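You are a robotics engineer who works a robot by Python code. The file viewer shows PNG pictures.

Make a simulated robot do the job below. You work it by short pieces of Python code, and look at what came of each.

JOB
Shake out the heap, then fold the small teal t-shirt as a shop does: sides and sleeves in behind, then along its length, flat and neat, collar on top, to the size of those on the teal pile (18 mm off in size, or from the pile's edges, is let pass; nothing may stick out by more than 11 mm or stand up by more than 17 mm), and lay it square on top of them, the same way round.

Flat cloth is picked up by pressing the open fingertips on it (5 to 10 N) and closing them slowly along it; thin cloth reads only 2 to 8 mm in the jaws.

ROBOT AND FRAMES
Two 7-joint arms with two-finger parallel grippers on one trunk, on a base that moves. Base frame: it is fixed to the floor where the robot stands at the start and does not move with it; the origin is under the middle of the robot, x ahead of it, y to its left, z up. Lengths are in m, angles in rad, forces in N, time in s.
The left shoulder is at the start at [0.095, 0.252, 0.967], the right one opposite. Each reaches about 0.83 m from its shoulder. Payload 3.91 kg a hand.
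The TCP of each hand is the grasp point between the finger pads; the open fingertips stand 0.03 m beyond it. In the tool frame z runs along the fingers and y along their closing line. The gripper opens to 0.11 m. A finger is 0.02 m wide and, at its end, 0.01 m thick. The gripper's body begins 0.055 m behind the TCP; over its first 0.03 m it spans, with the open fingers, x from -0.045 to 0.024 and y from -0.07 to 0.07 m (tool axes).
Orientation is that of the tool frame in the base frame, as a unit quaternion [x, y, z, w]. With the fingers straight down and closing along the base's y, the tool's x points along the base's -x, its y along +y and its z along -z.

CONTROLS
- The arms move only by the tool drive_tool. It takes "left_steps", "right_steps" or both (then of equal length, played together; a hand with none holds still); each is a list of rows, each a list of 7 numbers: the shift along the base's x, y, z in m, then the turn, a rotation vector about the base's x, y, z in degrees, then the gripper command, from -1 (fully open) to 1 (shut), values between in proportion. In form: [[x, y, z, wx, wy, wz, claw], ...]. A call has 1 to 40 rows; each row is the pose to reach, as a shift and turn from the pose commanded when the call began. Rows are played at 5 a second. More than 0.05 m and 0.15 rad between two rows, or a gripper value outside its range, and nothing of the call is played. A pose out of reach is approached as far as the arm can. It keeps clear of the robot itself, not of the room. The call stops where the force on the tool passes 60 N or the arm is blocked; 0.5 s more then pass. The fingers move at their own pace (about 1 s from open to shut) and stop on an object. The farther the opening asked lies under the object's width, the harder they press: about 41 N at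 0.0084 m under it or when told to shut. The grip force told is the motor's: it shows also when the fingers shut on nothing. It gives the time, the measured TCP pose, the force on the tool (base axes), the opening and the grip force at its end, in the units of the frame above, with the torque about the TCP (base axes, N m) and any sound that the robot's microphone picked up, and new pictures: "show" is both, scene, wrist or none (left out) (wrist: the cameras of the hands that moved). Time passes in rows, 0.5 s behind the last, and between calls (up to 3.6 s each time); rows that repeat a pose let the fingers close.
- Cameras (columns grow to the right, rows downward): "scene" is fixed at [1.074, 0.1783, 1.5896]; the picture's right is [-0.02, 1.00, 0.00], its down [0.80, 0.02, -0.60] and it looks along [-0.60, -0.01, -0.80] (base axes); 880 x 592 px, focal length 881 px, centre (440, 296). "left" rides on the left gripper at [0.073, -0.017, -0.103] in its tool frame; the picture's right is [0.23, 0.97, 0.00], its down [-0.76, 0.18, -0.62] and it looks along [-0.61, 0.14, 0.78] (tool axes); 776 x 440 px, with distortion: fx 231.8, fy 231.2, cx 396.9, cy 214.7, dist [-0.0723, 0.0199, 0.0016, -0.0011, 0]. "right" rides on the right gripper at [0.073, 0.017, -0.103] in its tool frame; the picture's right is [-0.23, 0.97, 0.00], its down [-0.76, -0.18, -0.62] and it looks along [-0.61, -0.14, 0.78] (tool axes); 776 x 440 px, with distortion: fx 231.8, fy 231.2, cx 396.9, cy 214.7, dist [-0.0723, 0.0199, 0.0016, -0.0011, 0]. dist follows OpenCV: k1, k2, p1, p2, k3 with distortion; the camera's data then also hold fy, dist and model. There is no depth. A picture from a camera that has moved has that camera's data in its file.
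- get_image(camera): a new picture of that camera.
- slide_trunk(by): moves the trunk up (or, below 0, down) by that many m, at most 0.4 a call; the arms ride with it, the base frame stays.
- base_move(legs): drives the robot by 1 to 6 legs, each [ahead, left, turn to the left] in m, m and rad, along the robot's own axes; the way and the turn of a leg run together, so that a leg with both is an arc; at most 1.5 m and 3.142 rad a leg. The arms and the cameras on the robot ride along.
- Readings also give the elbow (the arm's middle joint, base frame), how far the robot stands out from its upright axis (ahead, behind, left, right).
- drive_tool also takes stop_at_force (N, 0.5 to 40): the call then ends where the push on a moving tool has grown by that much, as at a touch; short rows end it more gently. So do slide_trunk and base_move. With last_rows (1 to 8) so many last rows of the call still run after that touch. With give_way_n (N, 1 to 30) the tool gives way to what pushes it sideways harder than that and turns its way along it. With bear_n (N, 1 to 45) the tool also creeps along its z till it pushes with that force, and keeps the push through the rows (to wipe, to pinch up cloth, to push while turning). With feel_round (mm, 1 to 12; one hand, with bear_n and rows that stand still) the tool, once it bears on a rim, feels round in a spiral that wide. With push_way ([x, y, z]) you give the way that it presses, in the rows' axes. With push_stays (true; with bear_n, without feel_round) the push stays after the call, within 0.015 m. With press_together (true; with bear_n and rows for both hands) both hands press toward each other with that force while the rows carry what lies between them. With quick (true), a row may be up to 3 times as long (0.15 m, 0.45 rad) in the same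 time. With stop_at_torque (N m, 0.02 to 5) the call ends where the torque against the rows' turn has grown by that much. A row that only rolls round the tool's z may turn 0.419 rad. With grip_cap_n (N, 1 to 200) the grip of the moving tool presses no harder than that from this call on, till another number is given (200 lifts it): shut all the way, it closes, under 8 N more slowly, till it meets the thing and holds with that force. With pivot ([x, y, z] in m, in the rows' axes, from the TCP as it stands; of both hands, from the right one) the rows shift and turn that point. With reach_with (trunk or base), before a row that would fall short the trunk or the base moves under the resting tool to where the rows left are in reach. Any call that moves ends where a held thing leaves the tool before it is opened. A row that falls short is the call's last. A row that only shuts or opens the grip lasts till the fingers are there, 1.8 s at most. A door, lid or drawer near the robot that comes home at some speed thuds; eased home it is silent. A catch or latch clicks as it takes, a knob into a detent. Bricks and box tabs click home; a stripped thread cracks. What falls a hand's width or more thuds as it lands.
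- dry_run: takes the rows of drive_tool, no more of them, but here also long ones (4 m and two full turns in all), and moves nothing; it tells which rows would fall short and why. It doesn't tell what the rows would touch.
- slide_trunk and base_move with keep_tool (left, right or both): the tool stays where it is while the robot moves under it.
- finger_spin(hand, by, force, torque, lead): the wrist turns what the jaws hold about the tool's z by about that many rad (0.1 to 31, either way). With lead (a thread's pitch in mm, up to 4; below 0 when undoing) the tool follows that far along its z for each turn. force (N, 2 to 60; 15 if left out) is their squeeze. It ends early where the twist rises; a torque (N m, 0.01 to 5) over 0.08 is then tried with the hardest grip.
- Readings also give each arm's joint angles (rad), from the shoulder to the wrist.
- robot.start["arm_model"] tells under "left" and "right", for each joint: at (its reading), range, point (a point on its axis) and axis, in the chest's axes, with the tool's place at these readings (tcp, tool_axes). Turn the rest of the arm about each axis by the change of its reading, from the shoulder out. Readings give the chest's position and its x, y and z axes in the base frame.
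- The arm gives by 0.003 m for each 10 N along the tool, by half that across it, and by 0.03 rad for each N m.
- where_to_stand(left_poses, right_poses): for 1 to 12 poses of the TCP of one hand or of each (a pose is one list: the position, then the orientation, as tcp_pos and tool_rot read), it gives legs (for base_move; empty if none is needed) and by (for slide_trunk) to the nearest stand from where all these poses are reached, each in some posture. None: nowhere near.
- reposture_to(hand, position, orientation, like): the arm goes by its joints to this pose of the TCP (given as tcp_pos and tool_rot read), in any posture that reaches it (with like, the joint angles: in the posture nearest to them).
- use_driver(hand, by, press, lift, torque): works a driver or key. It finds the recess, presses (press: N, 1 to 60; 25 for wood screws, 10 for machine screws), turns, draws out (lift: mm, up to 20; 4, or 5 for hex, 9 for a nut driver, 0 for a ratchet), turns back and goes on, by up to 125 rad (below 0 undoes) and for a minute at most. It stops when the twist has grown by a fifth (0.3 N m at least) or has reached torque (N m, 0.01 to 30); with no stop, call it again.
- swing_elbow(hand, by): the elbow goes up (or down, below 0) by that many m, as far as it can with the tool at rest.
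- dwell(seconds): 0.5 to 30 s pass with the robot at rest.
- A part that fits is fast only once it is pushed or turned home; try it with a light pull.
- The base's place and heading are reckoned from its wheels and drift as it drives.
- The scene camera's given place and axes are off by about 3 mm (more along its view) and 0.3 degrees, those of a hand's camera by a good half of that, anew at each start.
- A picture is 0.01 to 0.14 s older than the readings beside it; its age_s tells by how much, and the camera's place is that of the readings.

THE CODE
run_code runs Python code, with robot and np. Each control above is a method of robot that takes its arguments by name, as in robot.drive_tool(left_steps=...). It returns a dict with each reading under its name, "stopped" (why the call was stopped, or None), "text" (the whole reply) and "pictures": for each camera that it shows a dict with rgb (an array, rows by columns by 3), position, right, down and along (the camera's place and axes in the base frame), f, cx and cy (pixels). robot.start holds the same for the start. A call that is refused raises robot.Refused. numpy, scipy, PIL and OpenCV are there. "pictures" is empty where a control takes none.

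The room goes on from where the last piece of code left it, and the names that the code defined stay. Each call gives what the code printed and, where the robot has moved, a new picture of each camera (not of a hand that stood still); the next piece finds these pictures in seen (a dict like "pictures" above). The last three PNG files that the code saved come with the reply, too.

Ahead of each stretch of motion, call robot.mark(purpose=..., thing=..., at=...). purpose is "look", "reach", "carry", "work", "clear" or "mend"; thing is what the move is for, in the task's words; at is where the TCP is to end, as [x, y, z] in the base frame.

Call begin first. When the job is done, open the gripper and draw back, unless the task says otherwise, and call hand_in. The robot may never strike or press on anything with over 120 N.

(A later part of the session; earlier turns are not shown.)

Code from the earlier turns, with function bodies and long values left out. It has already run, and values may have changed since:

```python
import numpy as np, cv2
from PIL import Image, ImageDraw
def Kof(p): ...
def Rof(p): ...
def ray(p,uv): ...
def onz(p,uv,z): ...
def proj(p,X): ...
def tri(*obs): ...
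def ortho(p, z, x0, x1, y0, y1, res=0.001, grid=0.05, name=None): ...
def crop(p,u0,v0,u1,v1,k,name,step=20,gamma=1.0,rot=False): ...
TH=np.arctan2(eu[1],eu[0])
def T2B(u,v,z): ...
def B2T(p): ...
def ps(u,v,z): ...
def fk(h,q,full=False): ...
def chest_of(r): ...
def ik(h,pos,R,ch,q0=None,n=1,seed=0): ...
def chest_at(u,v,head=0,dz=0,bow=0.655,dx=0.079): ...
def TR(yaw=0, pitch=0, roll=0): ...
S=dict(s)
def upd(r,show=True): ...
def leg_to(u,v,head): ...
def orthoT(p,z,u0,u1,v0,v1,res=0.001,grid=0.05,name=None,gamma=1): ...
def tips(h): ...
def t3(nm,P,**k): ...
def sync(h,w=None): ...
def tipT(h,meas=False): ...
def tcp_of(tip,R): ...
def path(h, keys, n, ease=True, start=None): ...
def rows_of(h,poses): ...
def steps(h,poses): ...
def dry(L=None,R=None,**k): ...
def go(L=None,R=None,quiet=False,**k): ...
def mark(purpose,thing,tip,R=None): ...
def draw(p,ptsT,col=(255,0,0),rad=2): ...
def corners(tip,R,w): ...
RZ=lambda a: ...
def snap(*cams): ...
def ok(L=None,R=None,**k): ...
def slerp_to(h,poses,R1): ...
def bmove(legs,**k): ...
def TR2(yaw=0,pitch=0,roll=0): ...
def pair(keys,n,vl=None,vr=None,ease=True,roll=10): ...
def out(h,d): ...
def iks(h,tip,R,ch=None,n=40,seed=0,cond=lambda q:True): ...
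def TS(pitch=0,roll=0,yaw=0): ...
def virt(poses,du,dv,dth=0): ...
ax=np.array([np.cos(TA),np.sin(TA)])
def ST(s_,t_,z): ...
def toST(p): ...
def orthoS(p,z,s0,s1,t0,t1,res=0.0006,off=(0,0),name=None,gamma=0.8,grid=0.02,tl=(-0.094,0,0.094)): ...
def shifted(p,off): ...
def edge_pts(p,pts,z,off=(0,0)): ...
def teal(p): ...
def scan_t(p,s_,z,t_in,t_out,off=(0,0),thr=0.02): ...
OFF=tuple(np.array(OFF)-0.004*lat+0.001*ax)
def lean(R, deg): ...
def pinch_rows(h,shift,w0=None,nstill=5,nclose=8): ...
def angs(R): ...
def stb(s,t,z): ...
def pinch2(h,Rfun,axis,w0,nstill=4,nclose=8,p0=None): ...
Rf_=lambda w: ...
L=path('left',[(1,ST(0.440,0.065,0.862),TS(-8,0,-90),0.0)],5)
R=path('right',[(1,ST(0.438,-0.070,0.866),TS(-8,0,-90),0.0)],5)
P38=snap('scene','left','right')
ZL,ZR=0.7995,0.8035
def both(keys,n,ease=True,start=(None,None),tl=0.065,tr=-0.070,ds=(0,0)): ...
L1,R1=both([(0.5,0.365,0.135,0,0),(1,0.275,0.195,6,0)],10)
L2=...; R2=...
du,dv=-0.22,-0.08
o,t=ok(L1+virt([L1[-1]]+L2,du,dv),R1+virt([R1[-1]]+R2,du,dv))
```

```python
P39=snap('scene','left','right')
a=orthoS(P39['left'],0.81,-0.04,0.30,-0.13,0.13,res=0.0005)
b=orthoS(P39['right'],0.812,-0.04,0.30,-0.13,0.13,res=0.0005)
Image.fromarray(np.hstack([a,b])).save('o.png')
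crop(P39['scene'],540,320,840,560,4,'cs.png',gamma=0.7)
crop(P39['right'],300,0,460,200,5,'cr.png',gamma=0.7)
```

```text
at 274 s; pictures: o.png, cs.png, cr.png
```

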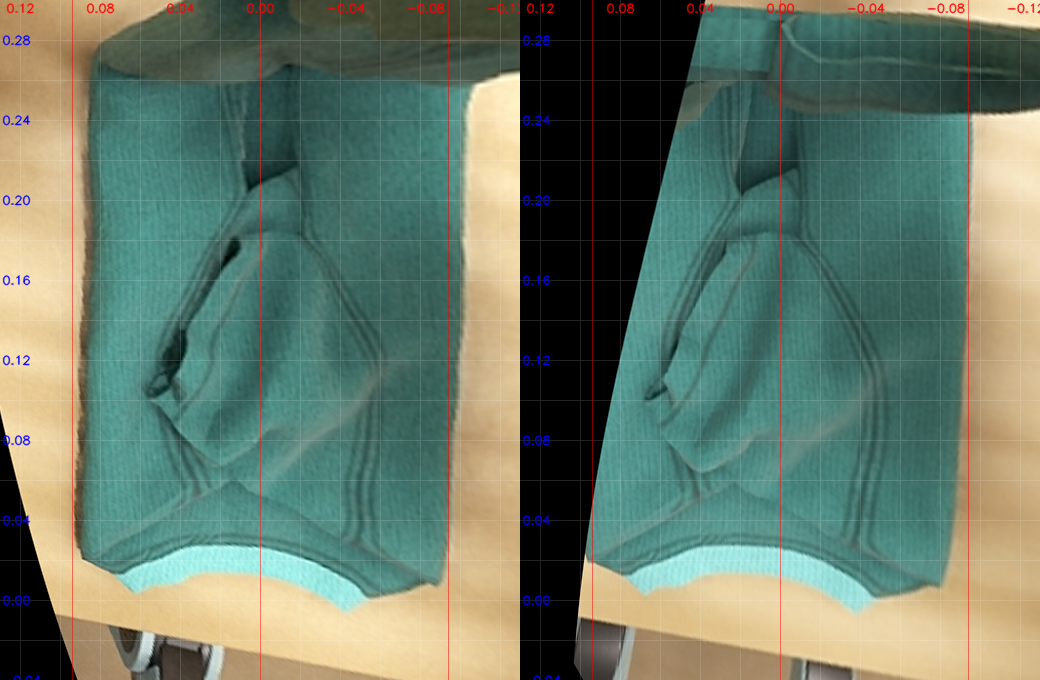

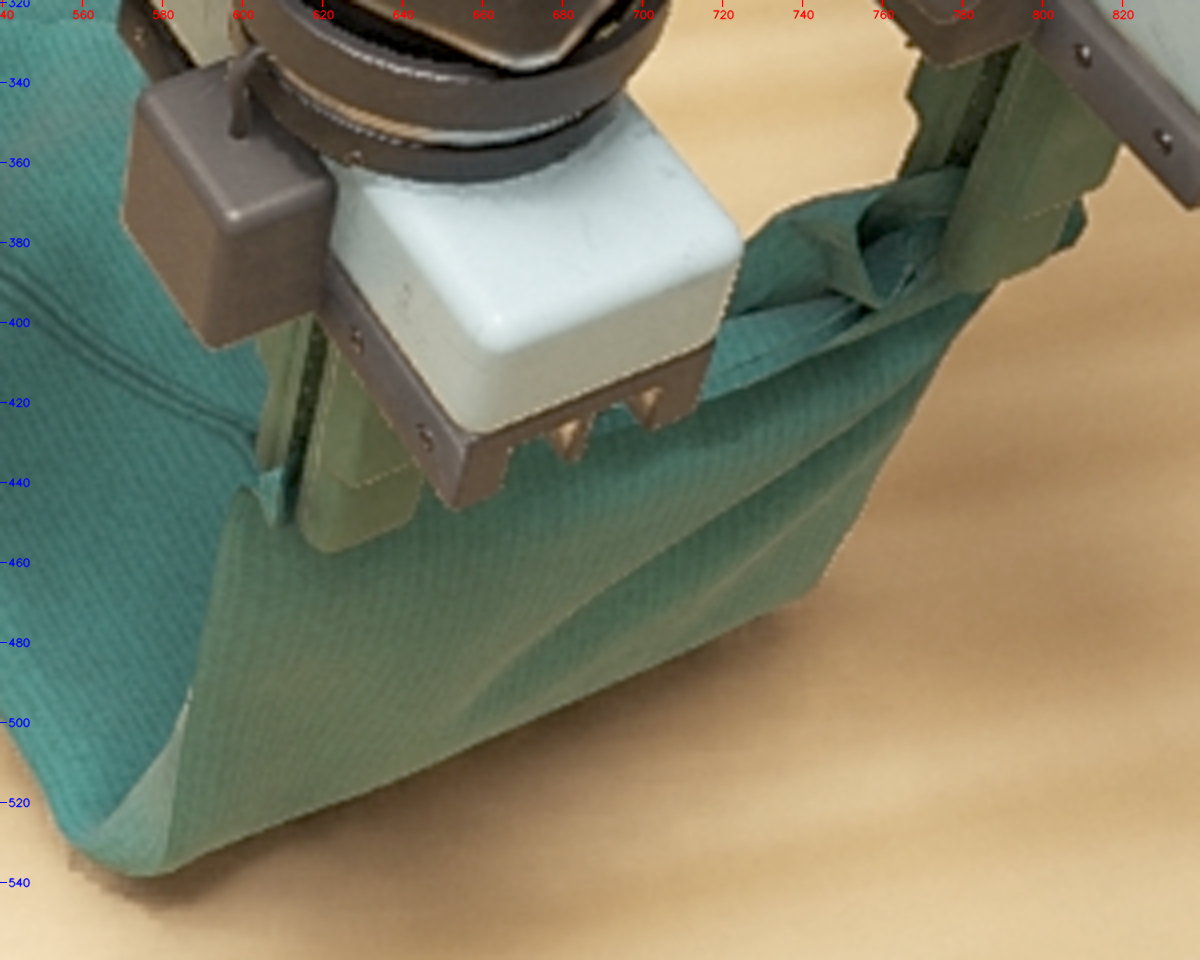

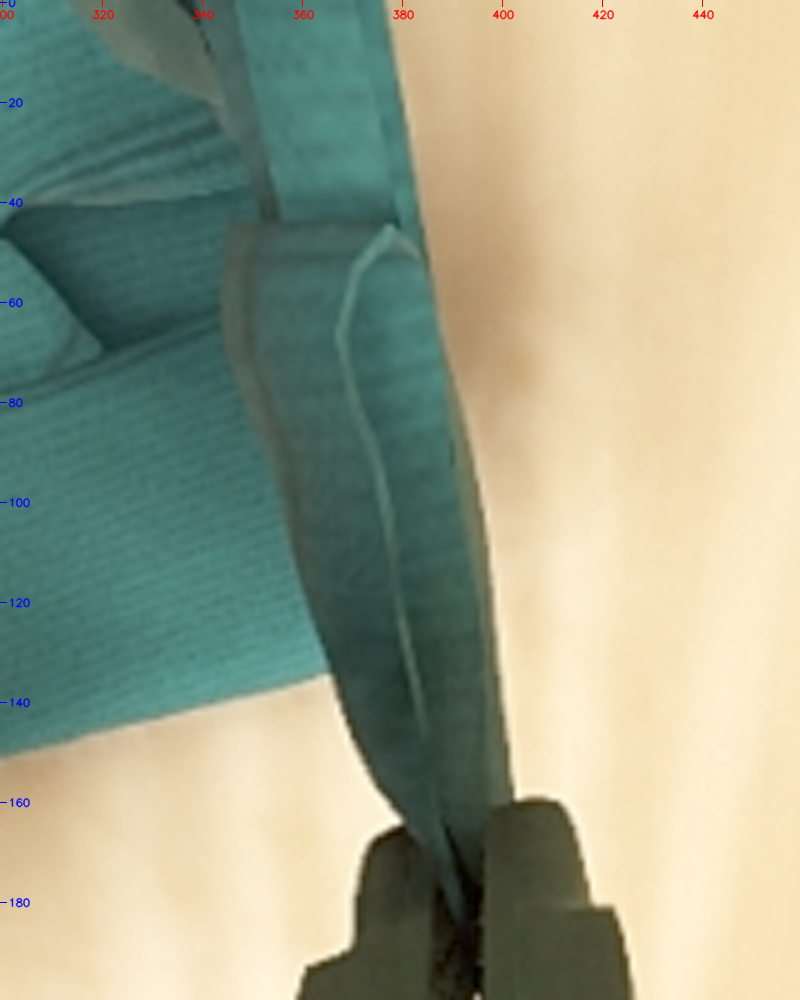

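```python
L=path('left',[(0.33,ST(0.192,0.066,ZL+0.176),TS(14,0,-90),0),(0.68,ST(0.116,0.067,ZL+0.12),TS(24,0,-90),0),(1,ST(0.056,0.068,ZL+0.048),TS(32,0,-90),0)],14)
R=path('right',[(0.33,ST(0.187,-0.070,ZR+0.176),TS(14,0,-90),0),(0.68,ST(0.106,-0.068,ZR+0.12),TS(24,0,-90),0),(1,ST(0.042,-0.067,ZR+0.048),TS(32,0,-90),0)],14)
o,t=ok(L,R); print(o,t,steps('left',L),steps('right',R))
if o:
    mark('work','small teal t-shirt: fold along its length',R[-1][0],R[-1][1])
    r=go(L,R)
    P40=snap('scene','left','right')
    a=orthoS(P40['left'],0.812,-0.04,0.30,-0.13,0.13,res=0.0005)
    b=orthoS(P40['right'],0.814,-0.04,0.30,-0.13,0.13,res=0.0005)
    Image.fromarray(np.hstack([a,b])).save('o.png')
    crop(P40['scene'],440,230,780,560,3,'cs.png',gamma=0.7)
```

```text
True every row is in reach (np.float64(0.027664285411692323), 0.0465434999994981) (np.float64(0.0286626241590261), 0.0465434999994981)
left tip [0.0817 0.2799 0.8476] err 0.0005 0.005 F [0.7, -0.3, -0.3] w 0.0042 gf 40.8 q [ 1.96  0.4  -1.75  2.25  0.85 -1.71  0.45] elb [0.03 0.56 1.07]
right tip [0.0891 0.1445 0.8516] err 0.0006 0.005 F [0.6, -0.2, 0.1] w 0.0038 gf 41.2 q [ 1.89  0.51 -1.67  2.29 -2.37  1.57  0.08] elb [ 0.01 -0.18  1.06]
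stopped: None ['time: 276.9', "left joints allow a turn about the tool's z of: [4.014, -2.793]", "right joints allow a turn about the tool's z of: [3.665, -3.84]"]
at 277 s; pictures: scene, right, left, o.png, cs.png
```

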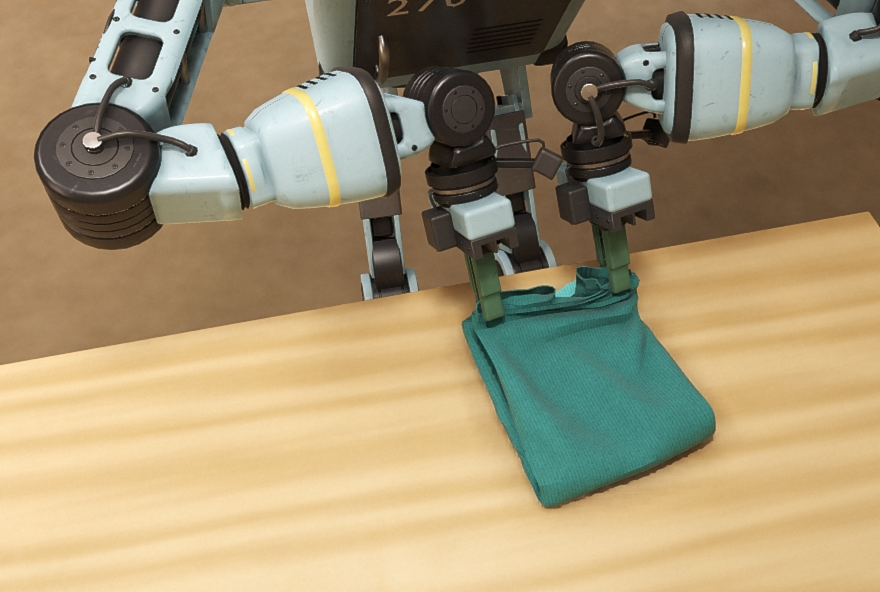

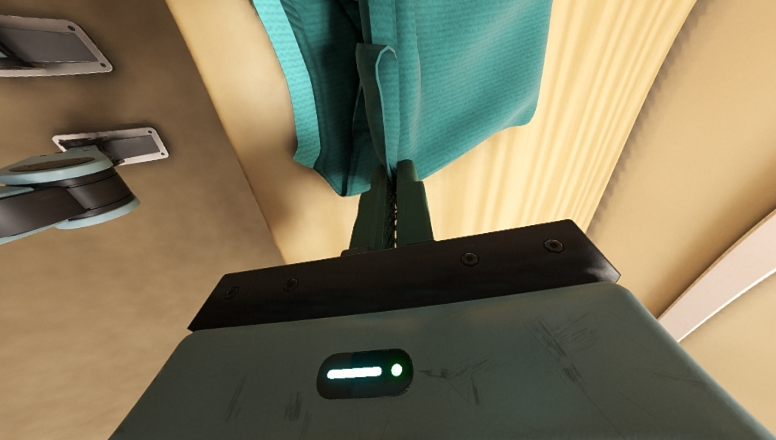

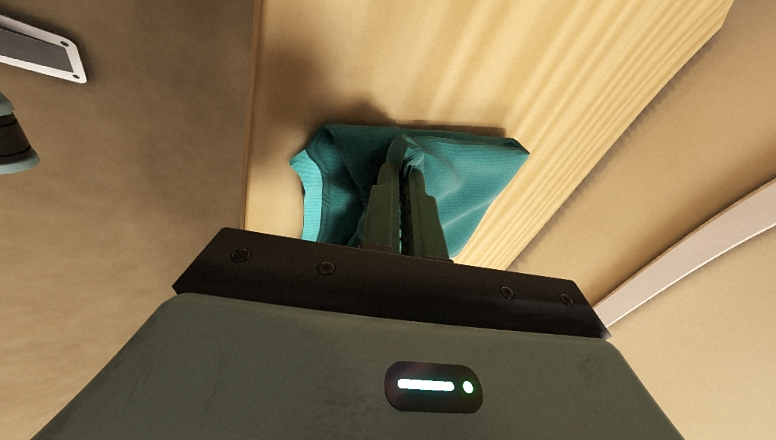

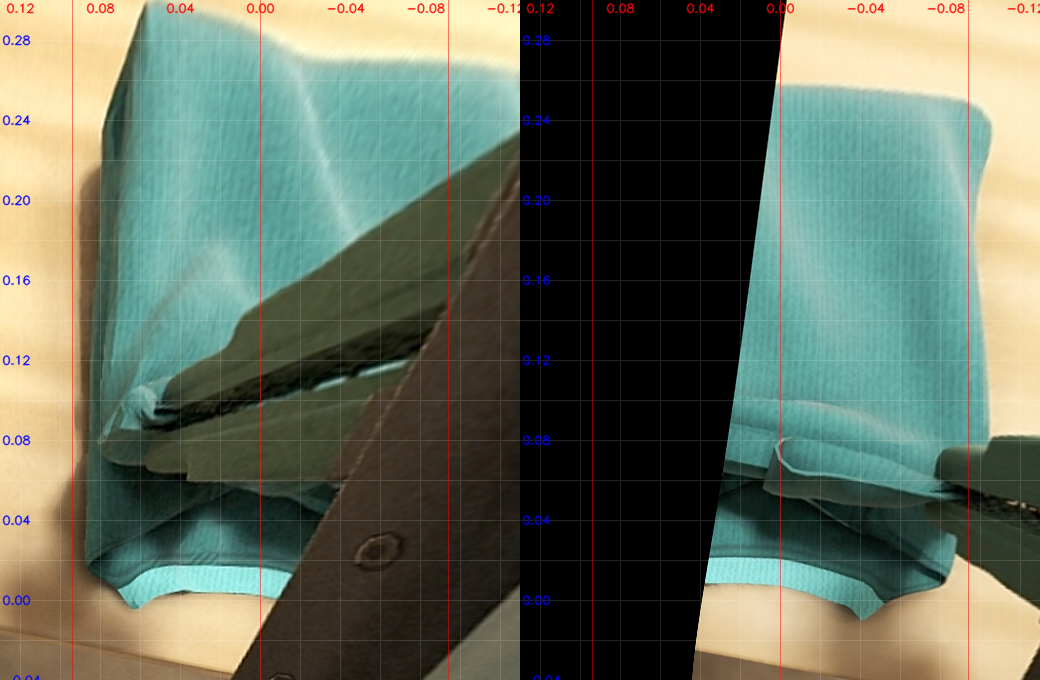

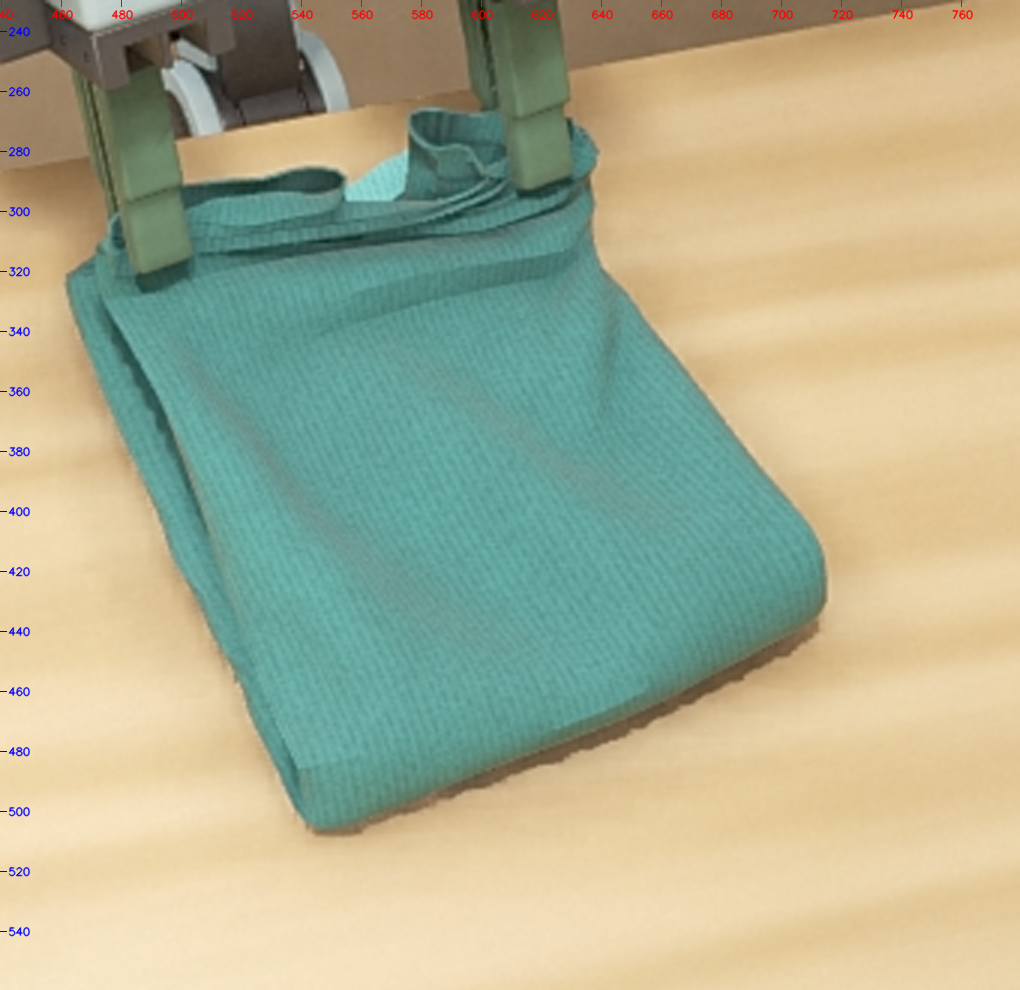

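```python
print(OFF)
p=P40['scene']
for nm,px,z in(('R shoulder',(462,321),0.808),('fold R low',(547,507),0.815),('fold mid',(630,477),0.815),('fold L',(714,432),0.815),('R edge',(500,415),0.81),('L edge',(670,360),0.82)):
    print(nm,toST(B2T(onz(p,px,z))+np.r_[OFF,0]).round(4))
crop(P40['left'],270,90,560,270,4,'cl.png',gamma=0.7)
crop(P40['right'],240,0,570,220,3,'cr.png',gamma=0.7)
```

```text
(np.float64(0.012623354163931993), np.float64(-0.0027900819593307817))
R shoulder [ 0.0105 -0.0879]
fold R low [ 0.2414 -0.098 ]
fold mid [ 0.2433 -0.0111]
fold L [0.2315 0.0897]
R edge [ 0.1334 -0.0975]
L edge [0.1442 0.0903]
at 277 s; pictures: cl.png, cr.png
```

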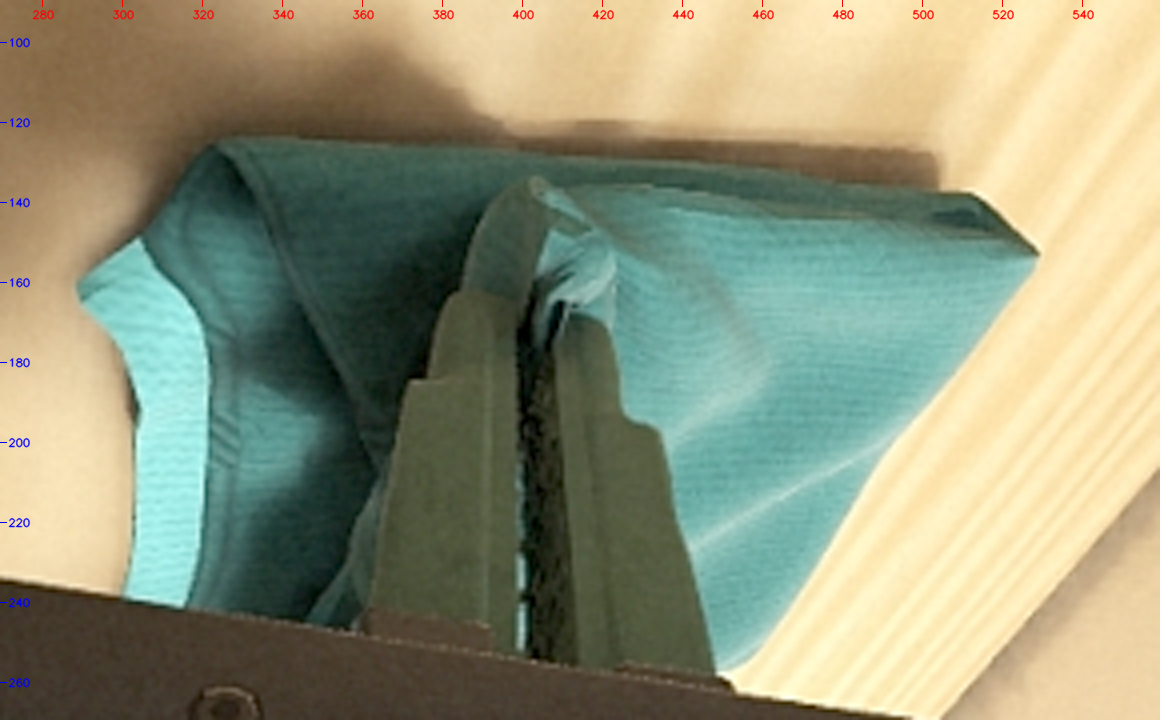

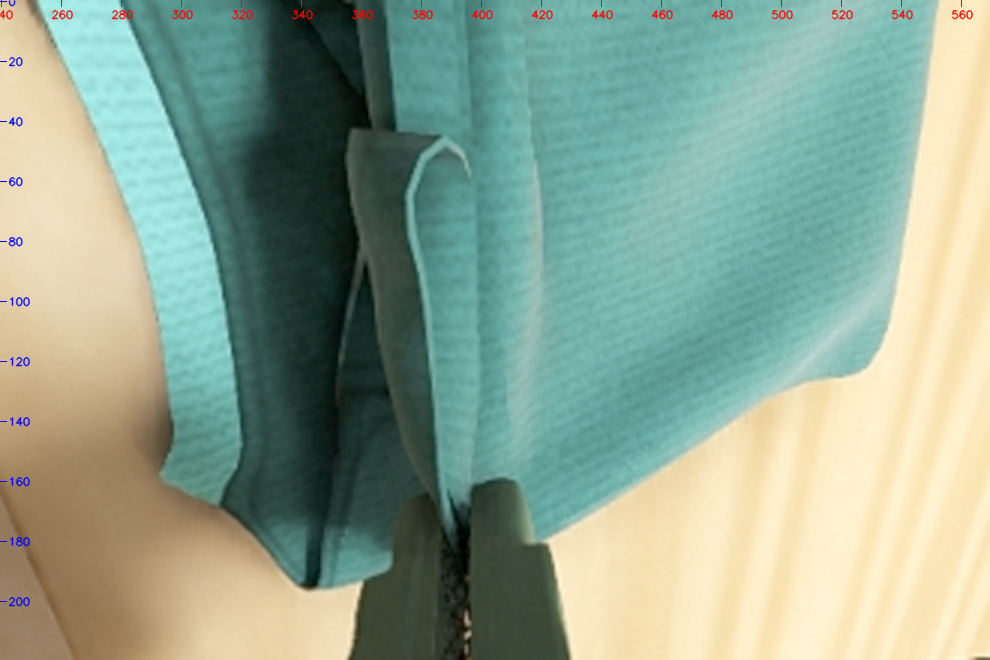

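```python
def keysLR(kl,kr,n,ease=True,start=(None,None)):
    L=path('left',[(f,ST(s,t,ZL+h),TS(p,0,-90),w) for f,s,t,h,p,w in kl],n,ease,start[0])
    R=path('right',[(f,ST(s,t,ZR+h),TS(p,0,-90),w) for f,s,t,h,p,w in kr],n,ease,start[1])
    return L,R
for pe in(45,40,36):
    L,R=keysLR([(1,0.047,0.069,0.027,pe,0)],[(1,0.035,-0.067,0.027,pe,0)],4)
    L2,R2=keysLR([(0.3,0.045,0.069,0.031,pe,0.022),(0.65,0.016,0.069,0.045,pe-8,0.04),(1,0.018,0.068,0.062,15,0.066)],
                 [(0.3,0.033,-0.067,0.031,pe,0.022),(0.65,0.008,-0.067,0.045,pe-8,0.04),(1,0.012,-0.066,0.062,15,0.066)],11,ease=False,start=(L[-1],R[-1]))
    o,t=ok(L+L2,R+R2); print(pe,o,t[:300],steps('left',L+L2))
    if o: break
```

```text
45 True every row is in reach (np.float64(0.010798240978018006), 0.09973310011396169)
at 278 s; pictures: scene
```

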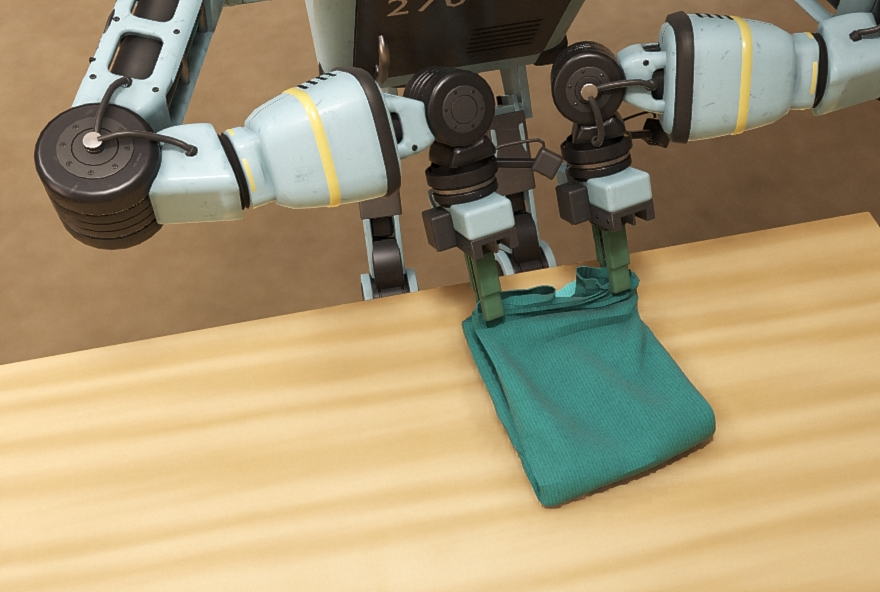

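```python
pe=45
mark('work','small teal t-shirt: fold along its length',R[-1][0],R[-1][1])
L=L+[(L[-1][0]+[0,0,0.001],L[-1][1],0.014)]; R=R+[(R[-1][0]+[0,0,0.001],R[-1][1],0.014)]
r=go(L,R)
L2,R2=keysLR([(0.15,0.045,0.069,0.031,pe,0.022),(0.55,0.016,0.069,0.045,pe-8,0.04),(1,0.018,0.068,0.062,15,0.066)],
             [(0.15,0.033,-0.067,0.031,pe,0.022),(0.55,0.008,-0.067,0.045,pe-8,0.04),(1,0.012,-0.066,0.062,15,0.066)],9,ease=False)
print(steps('left',L2))
mark('reach','collar end of the folded t-shirt',R2[-1][0],R2[-1][1])
r=go(L2,R2)
P41=snap('scene','left','right')
crop(P41['scene'],440,230,780,560,3,'cs.png',gamma=0.7)
a=orthoS(P41['left'],0.82,-0.04,0.30,-0.13,0.13,res=0.0005)
b=orthoS(P41['right'],0.824,-0.04,0.30,-0.13,0.13,res=0.0005)
Image.fromarray(np.hstack([a,b])).save('o.png')
```

```text
left tip [0.0724 0.2801 0.8272] err 0.0007 0.002 F [0.2, -0.3, 0.3] w 0.0141 gf 0.2 q [ 1.9   0.31 -1.92  2.3   0.55 -1.86  0.61] elb [0.03 0.53 1.05]
right tip [0.0826 0.144  0.8309] err 0.0007 0.005 F [0.6, -0.7, -0.1] w 0.0137 gf 0.0 q [ 1.82  0.49 -1.84  2.36 -2.76  1.64  0.21] elb [ 0.01 -0.17  1.03]
stopped: None ['time: 279.7', "left joints allow a turn about the tool's z of: [2.793, -2.793]", "right joints allow a turn about the tool's z of: [2.967, -4.189]"]
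(np.float64(0.010940756812971042), 0.0948080087503094)
left tip [0.0439 0.2739 0.8623] err 0.0011 0.003 F [0.0, -0.5, 0.1] w 0.0661 gf 0.0 q [ 2.    0.43 -1.65  2.22  1.22 -1.62  0.38] elb [0.03 0.57 1.09]
right tip [0.0597 0.1407 0.8658] err 0.0006 0.004 F [0.3, 0.0, -0.1] w 0.0657 gf 0.0 q [ 1.92  0.5  -1.54  2.22 -1.97  1.61 -0.02] elb [ 0.02 -0.18  1.07]
stopped: None ['time: 282.0', "left joints allow a turn about the tool's z of: [3.491, -2.793]", "right joints allow a turn about the tool's z of: [3.142, -3.142]"]
at 282 s; pictures: scene, right, left, cs.png, o.png
```

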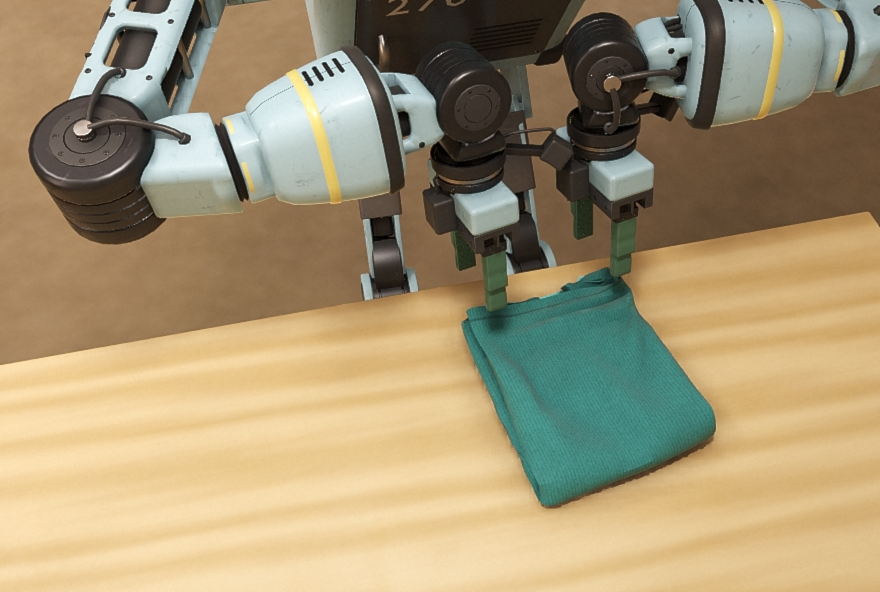

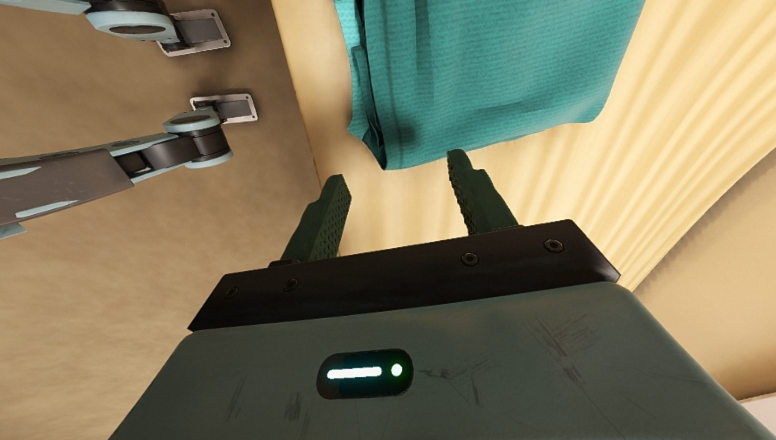

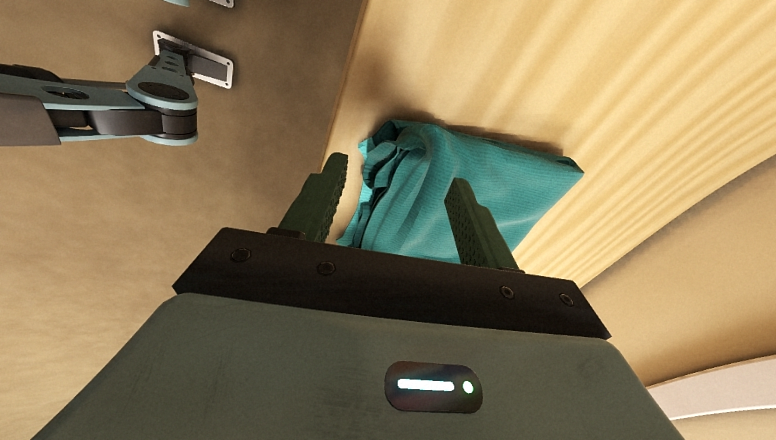

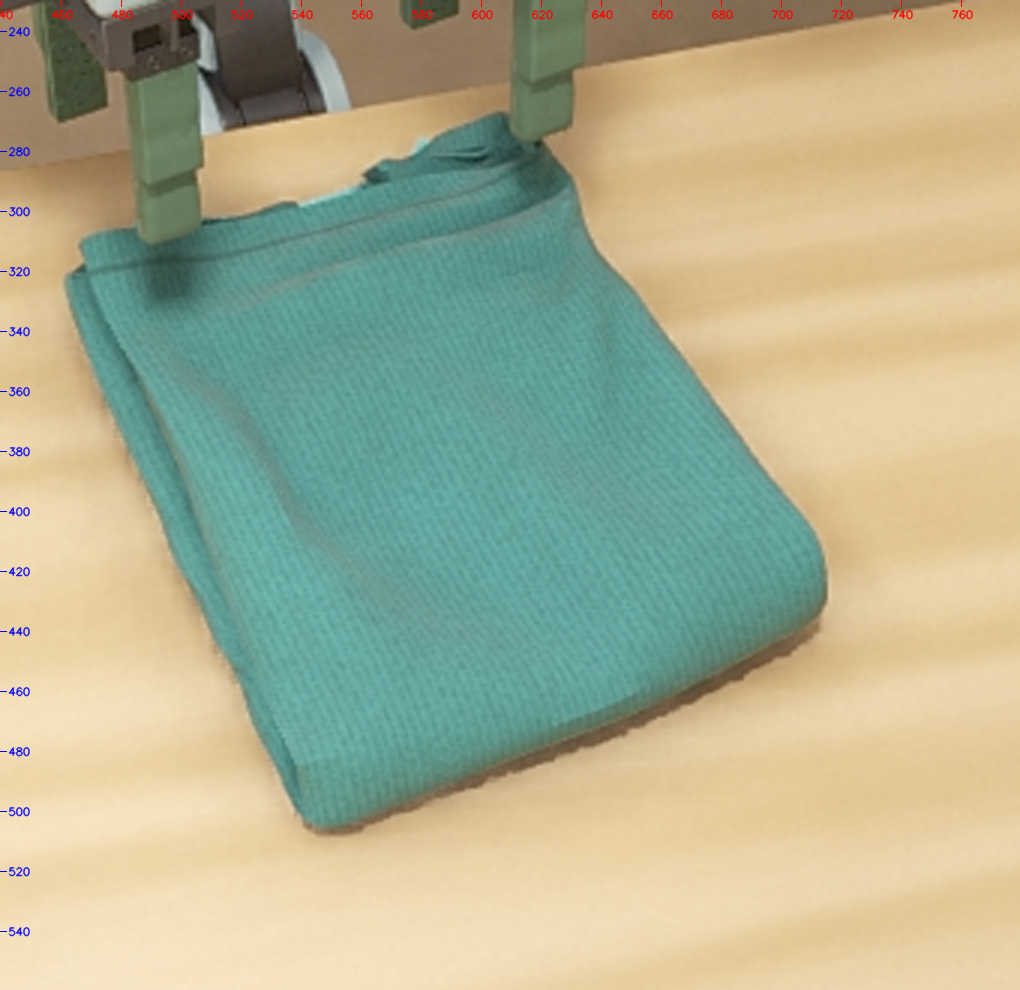

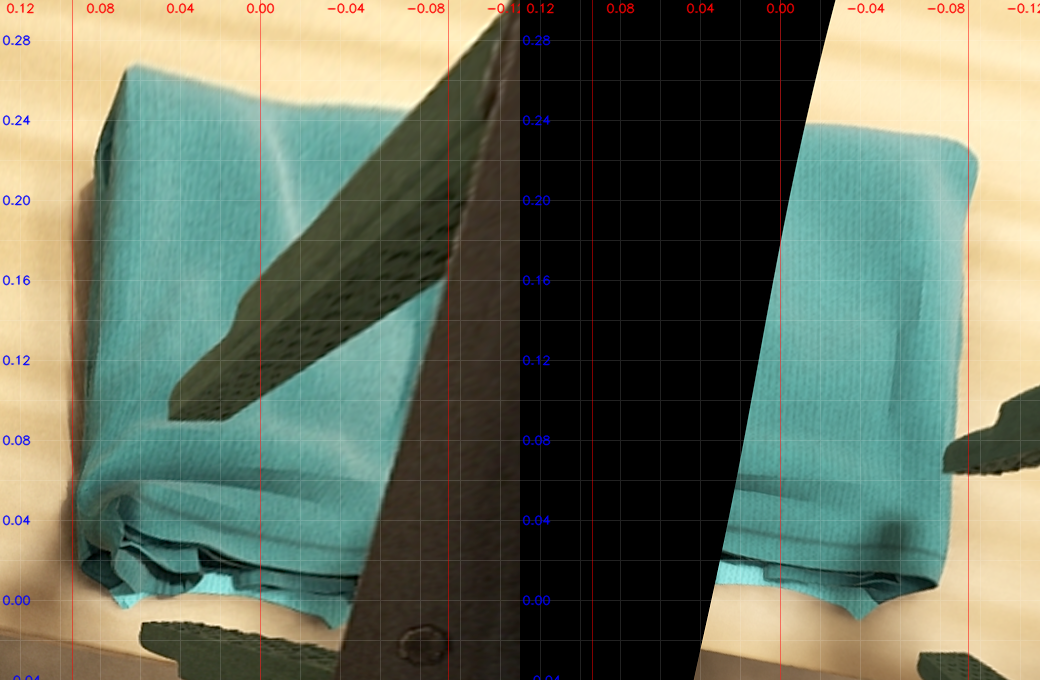

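```python
crop(P41['left'],330,100,480,270,7,'cl.png',gamma=0.65)
crop(P41['scene'],550,255,660,345,9,'cs.png',gamma=0.65)
crop(P41['right'],320,0,480,190,5,'cr.png',gamma=0.65)
```

```text
at 282 s; pictures: cl.png, cs.png, cr.png
```

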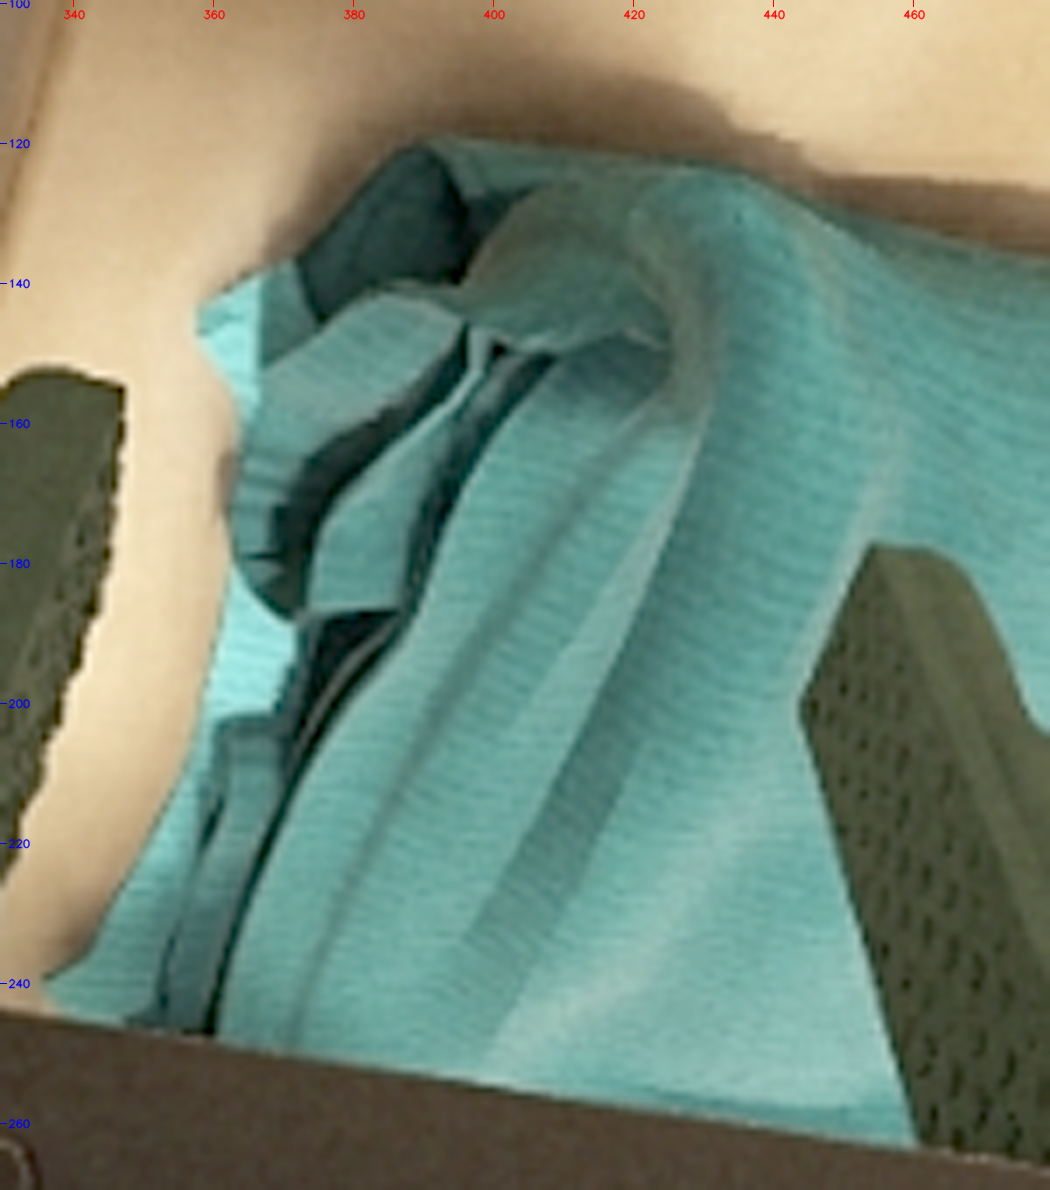

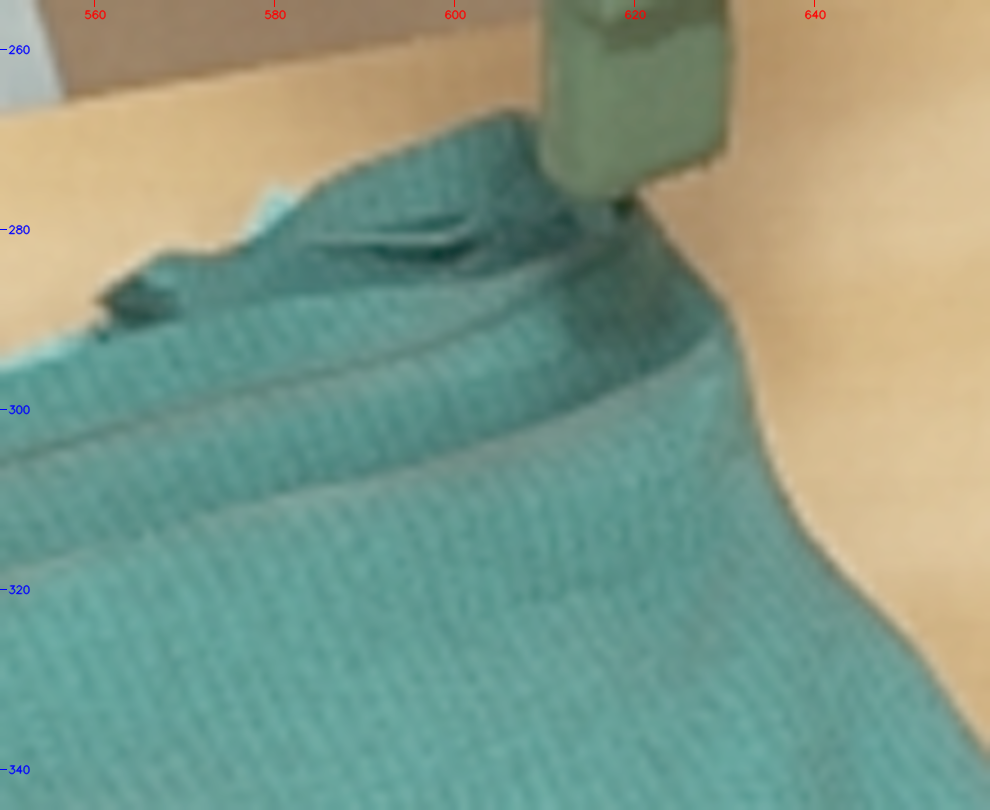

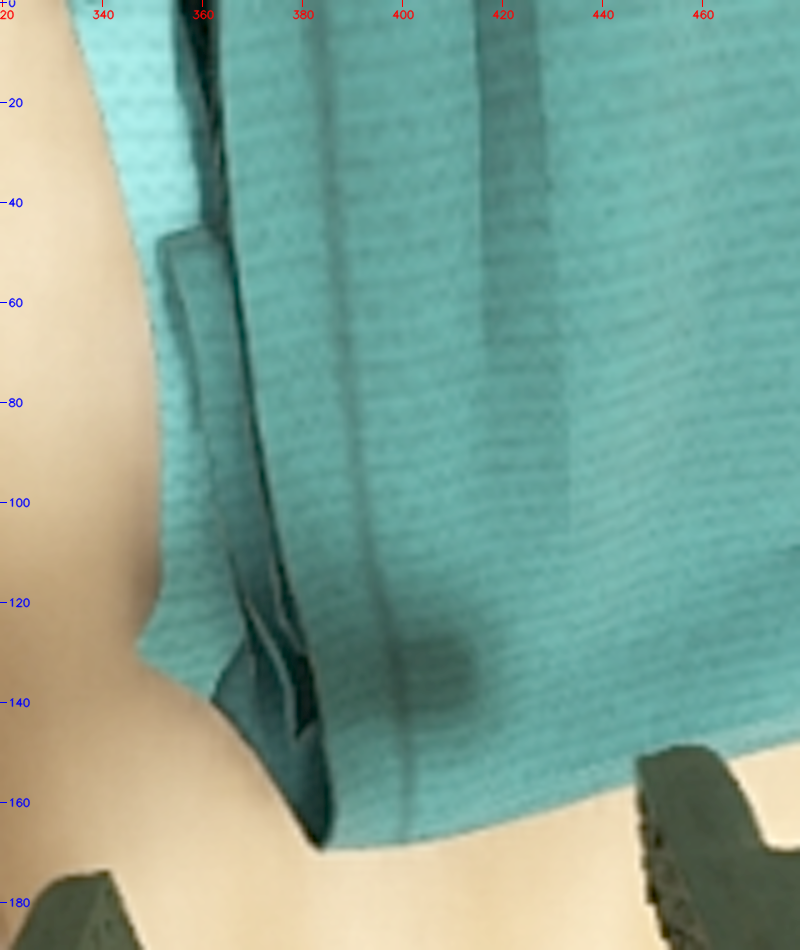

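```python
Q={'scene':shifted(P41['scene'],OFF),'left':P41['left'],'right':P41['right']}
def tS(nm,Q,**k):
    X,e=tri(*[(Q[c],uv) for c,uv in k.items()]); T_=B2T(X); print(nm,toST(T_).round(4),'z',T_[2].round(4),'err',e); return X
tS('neck tip L',Q,scene=(580,275.5),left=(357.5,146))
tS('R hem corner',Q,scene=(466.5,310),right=(385,168))
tS('R shoulder',Q,scene=(462,321),right=(383,169))
tS('R flap corner',Q,scene=(539,297),right=(352,48))
tS('R flap corner',Q,left=(360.5,203),right=(352,48))
tS('L flap corner',Q,scene=(560,288),left=(373,186))
for lp in[(395,143),(386,140),(398,146),(408,149)]: tS('top %s'%(lp,),Q,scene=(607,267),left=lp)
for lp in[(432,126),(428,150),(445,135),(420,132)]: tS('ridge %s'%(lp,),Q,scene=(630,292),left=lp)
im=cv2.resize(P41['left']['rgb'][100:220,330:480],None,fx=7,fy=7,interpolation=cv2.INTER_CUBIC); im=(255*(im/255.)**0.65).astype(np.uint8)
for j,sp in enumerate([(607,267),(630,292),(620,278),(600,280),(600,303),(637,312)]):
    for z in np.arange(0.81,0.861,0.01):
        X=onz(Q['scene'],sp,z); uv=proj(Q['left'],np.array(X)); c=(int((uv[0]-330+.5)*7),int((uv[1]-100+.5)*7))
        col=[(255,0,0),(0,0,255),(255,255,0),(255,0,255),(255,255,255),(0,0,0)][j]
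        cv2.circle(im,c,3,col,-1); cv2.putText(im,'%d'%round((z-0.8)*100),(c[0]+4,c[1]),0,0.45,col,1)
Image.fromarray(im).save('cl.png')
```

```text
neck tip L [-0.001   0.0613] z 0.8055 err [0.0009, 0.0009]
R hem corner [ 0.0082 -0.0805] z 0.8204 err [0.0015, 0.0015]
R shoulder [ 0.0085 -0.087 ] z 0.805 err [0.0, 0.0]
R flap corner [0.0117 0.0065] z 0.8065 err [0.0018, 0.0018]
R flap corner [0.0092 0.0076] z 0.8138 err [0.0026, 0.0026]
L flap corner [0.0147 0.0283] z 0.8159 err [0.0004, 0.0004]
top (395, 143) [0.0197 0.0798] z 0.8358 err [0.0008, 0.0008]
top (386, 140) [0.0153 0.0809] z 0.8314 err [0.0027, 0.0027]
top (398, 146) [0.0214 0.0786] z 0.8382 err [0.0006, 0.0006]
top (408, 149) [0.026  0.0776] z 0.843 err [0.0015, 0.0015]
ridge (432, 126) [0.0511 0.0924] z 0.8227 err [0.0017, 0.0017]
ridge (428, 150) [0.0531 0.0819] z 0.833 err [0.0084, 0.0084]
ridge (445, 135) [0.058  0.0888] z 0.8323 err [0.0, 0.0]
ridge (420, 132) [0.0468 0.0896] z 0.8208 err [0.0067, 0.0067]
at 282 s; pictures: cl.png
```

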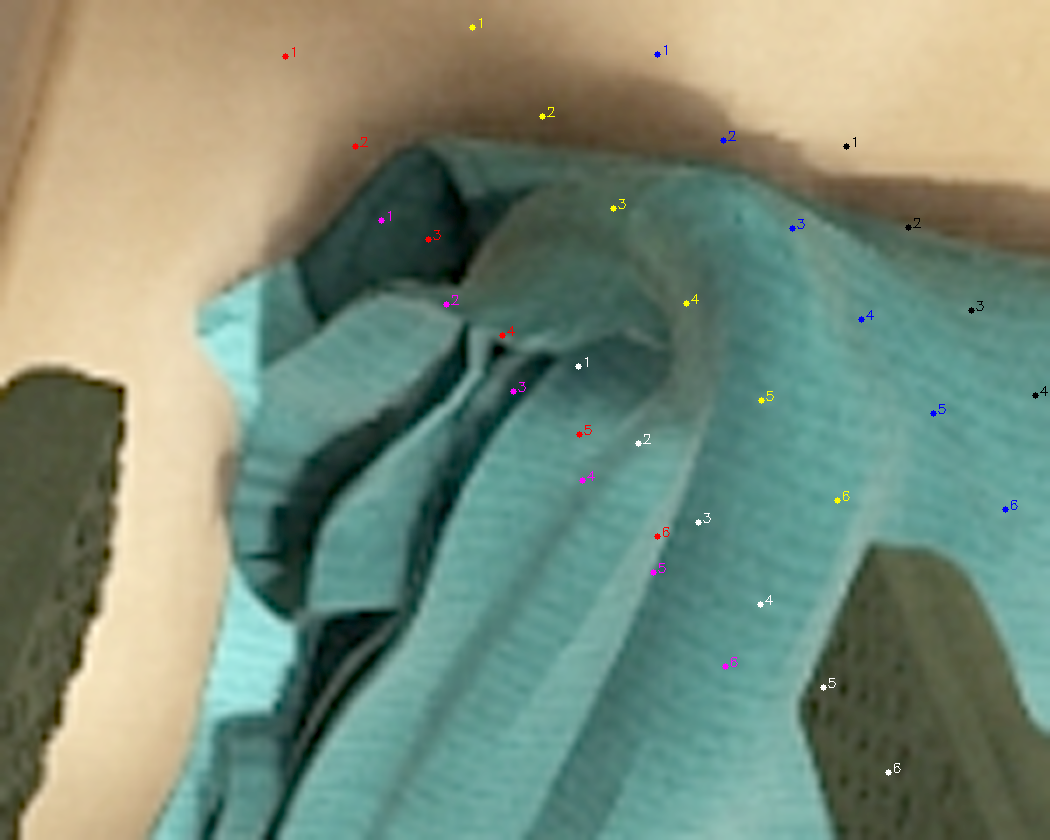

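```python
L,R=keysLR([(0.55,0.037,0.058,0.056,15,0.0),(1,0.041,0.057,0.015,15,0.0)],
           [(0.55,0.074,-0.056,0.05,10,0.0),(1,0.080,-0.055,0.011,8,0.0)],9)
o,t=ok(L,R); print(o,t,steps('left',L),steps('right',R))
mark('reach','left hem corner of the folded t-shirt',L[-1][0],L[-1][1])
r=go(L,R)
P42=snap('scene','left')
crop(P42['left'],310,80,480,240,6,'cl.png',gamma=0.65)
```

```text
True every row is in reach (np.float64(0.012254903122977456), 1.119400808498433e-16) (np.float64(0.017323326379493055), 0.022173099330781522)
left tip [0.0681 0.267  0.8152] err 0.0012 0.003 F [0.1, -0.4, 0.3] w 0.0 gf 29.4 q [ 1.94  0.41 -1.72  2.1   1.11 -1.54  0.32] elb [0.03 0.56 1.07]
right tip [0.1254 0.1624 0.8151] err 0.0007 0.002 F [0.3, -0.1, 1.0] w 0.0 gf 31.5 q [ 1.86  0.39 -1.58  1.83 -1.91  1.49 -0.28] elb [ 0.03 -0.14  1.05]
stopped: None ['time: 284.2', "left joints allow a turn about the tool's z of: [3.491, -2.967]", "right joints allow a turn about the tool's z of: [3.491, -2.793]"]
at 284 s; pictures: scene, right, left, cl.png
```

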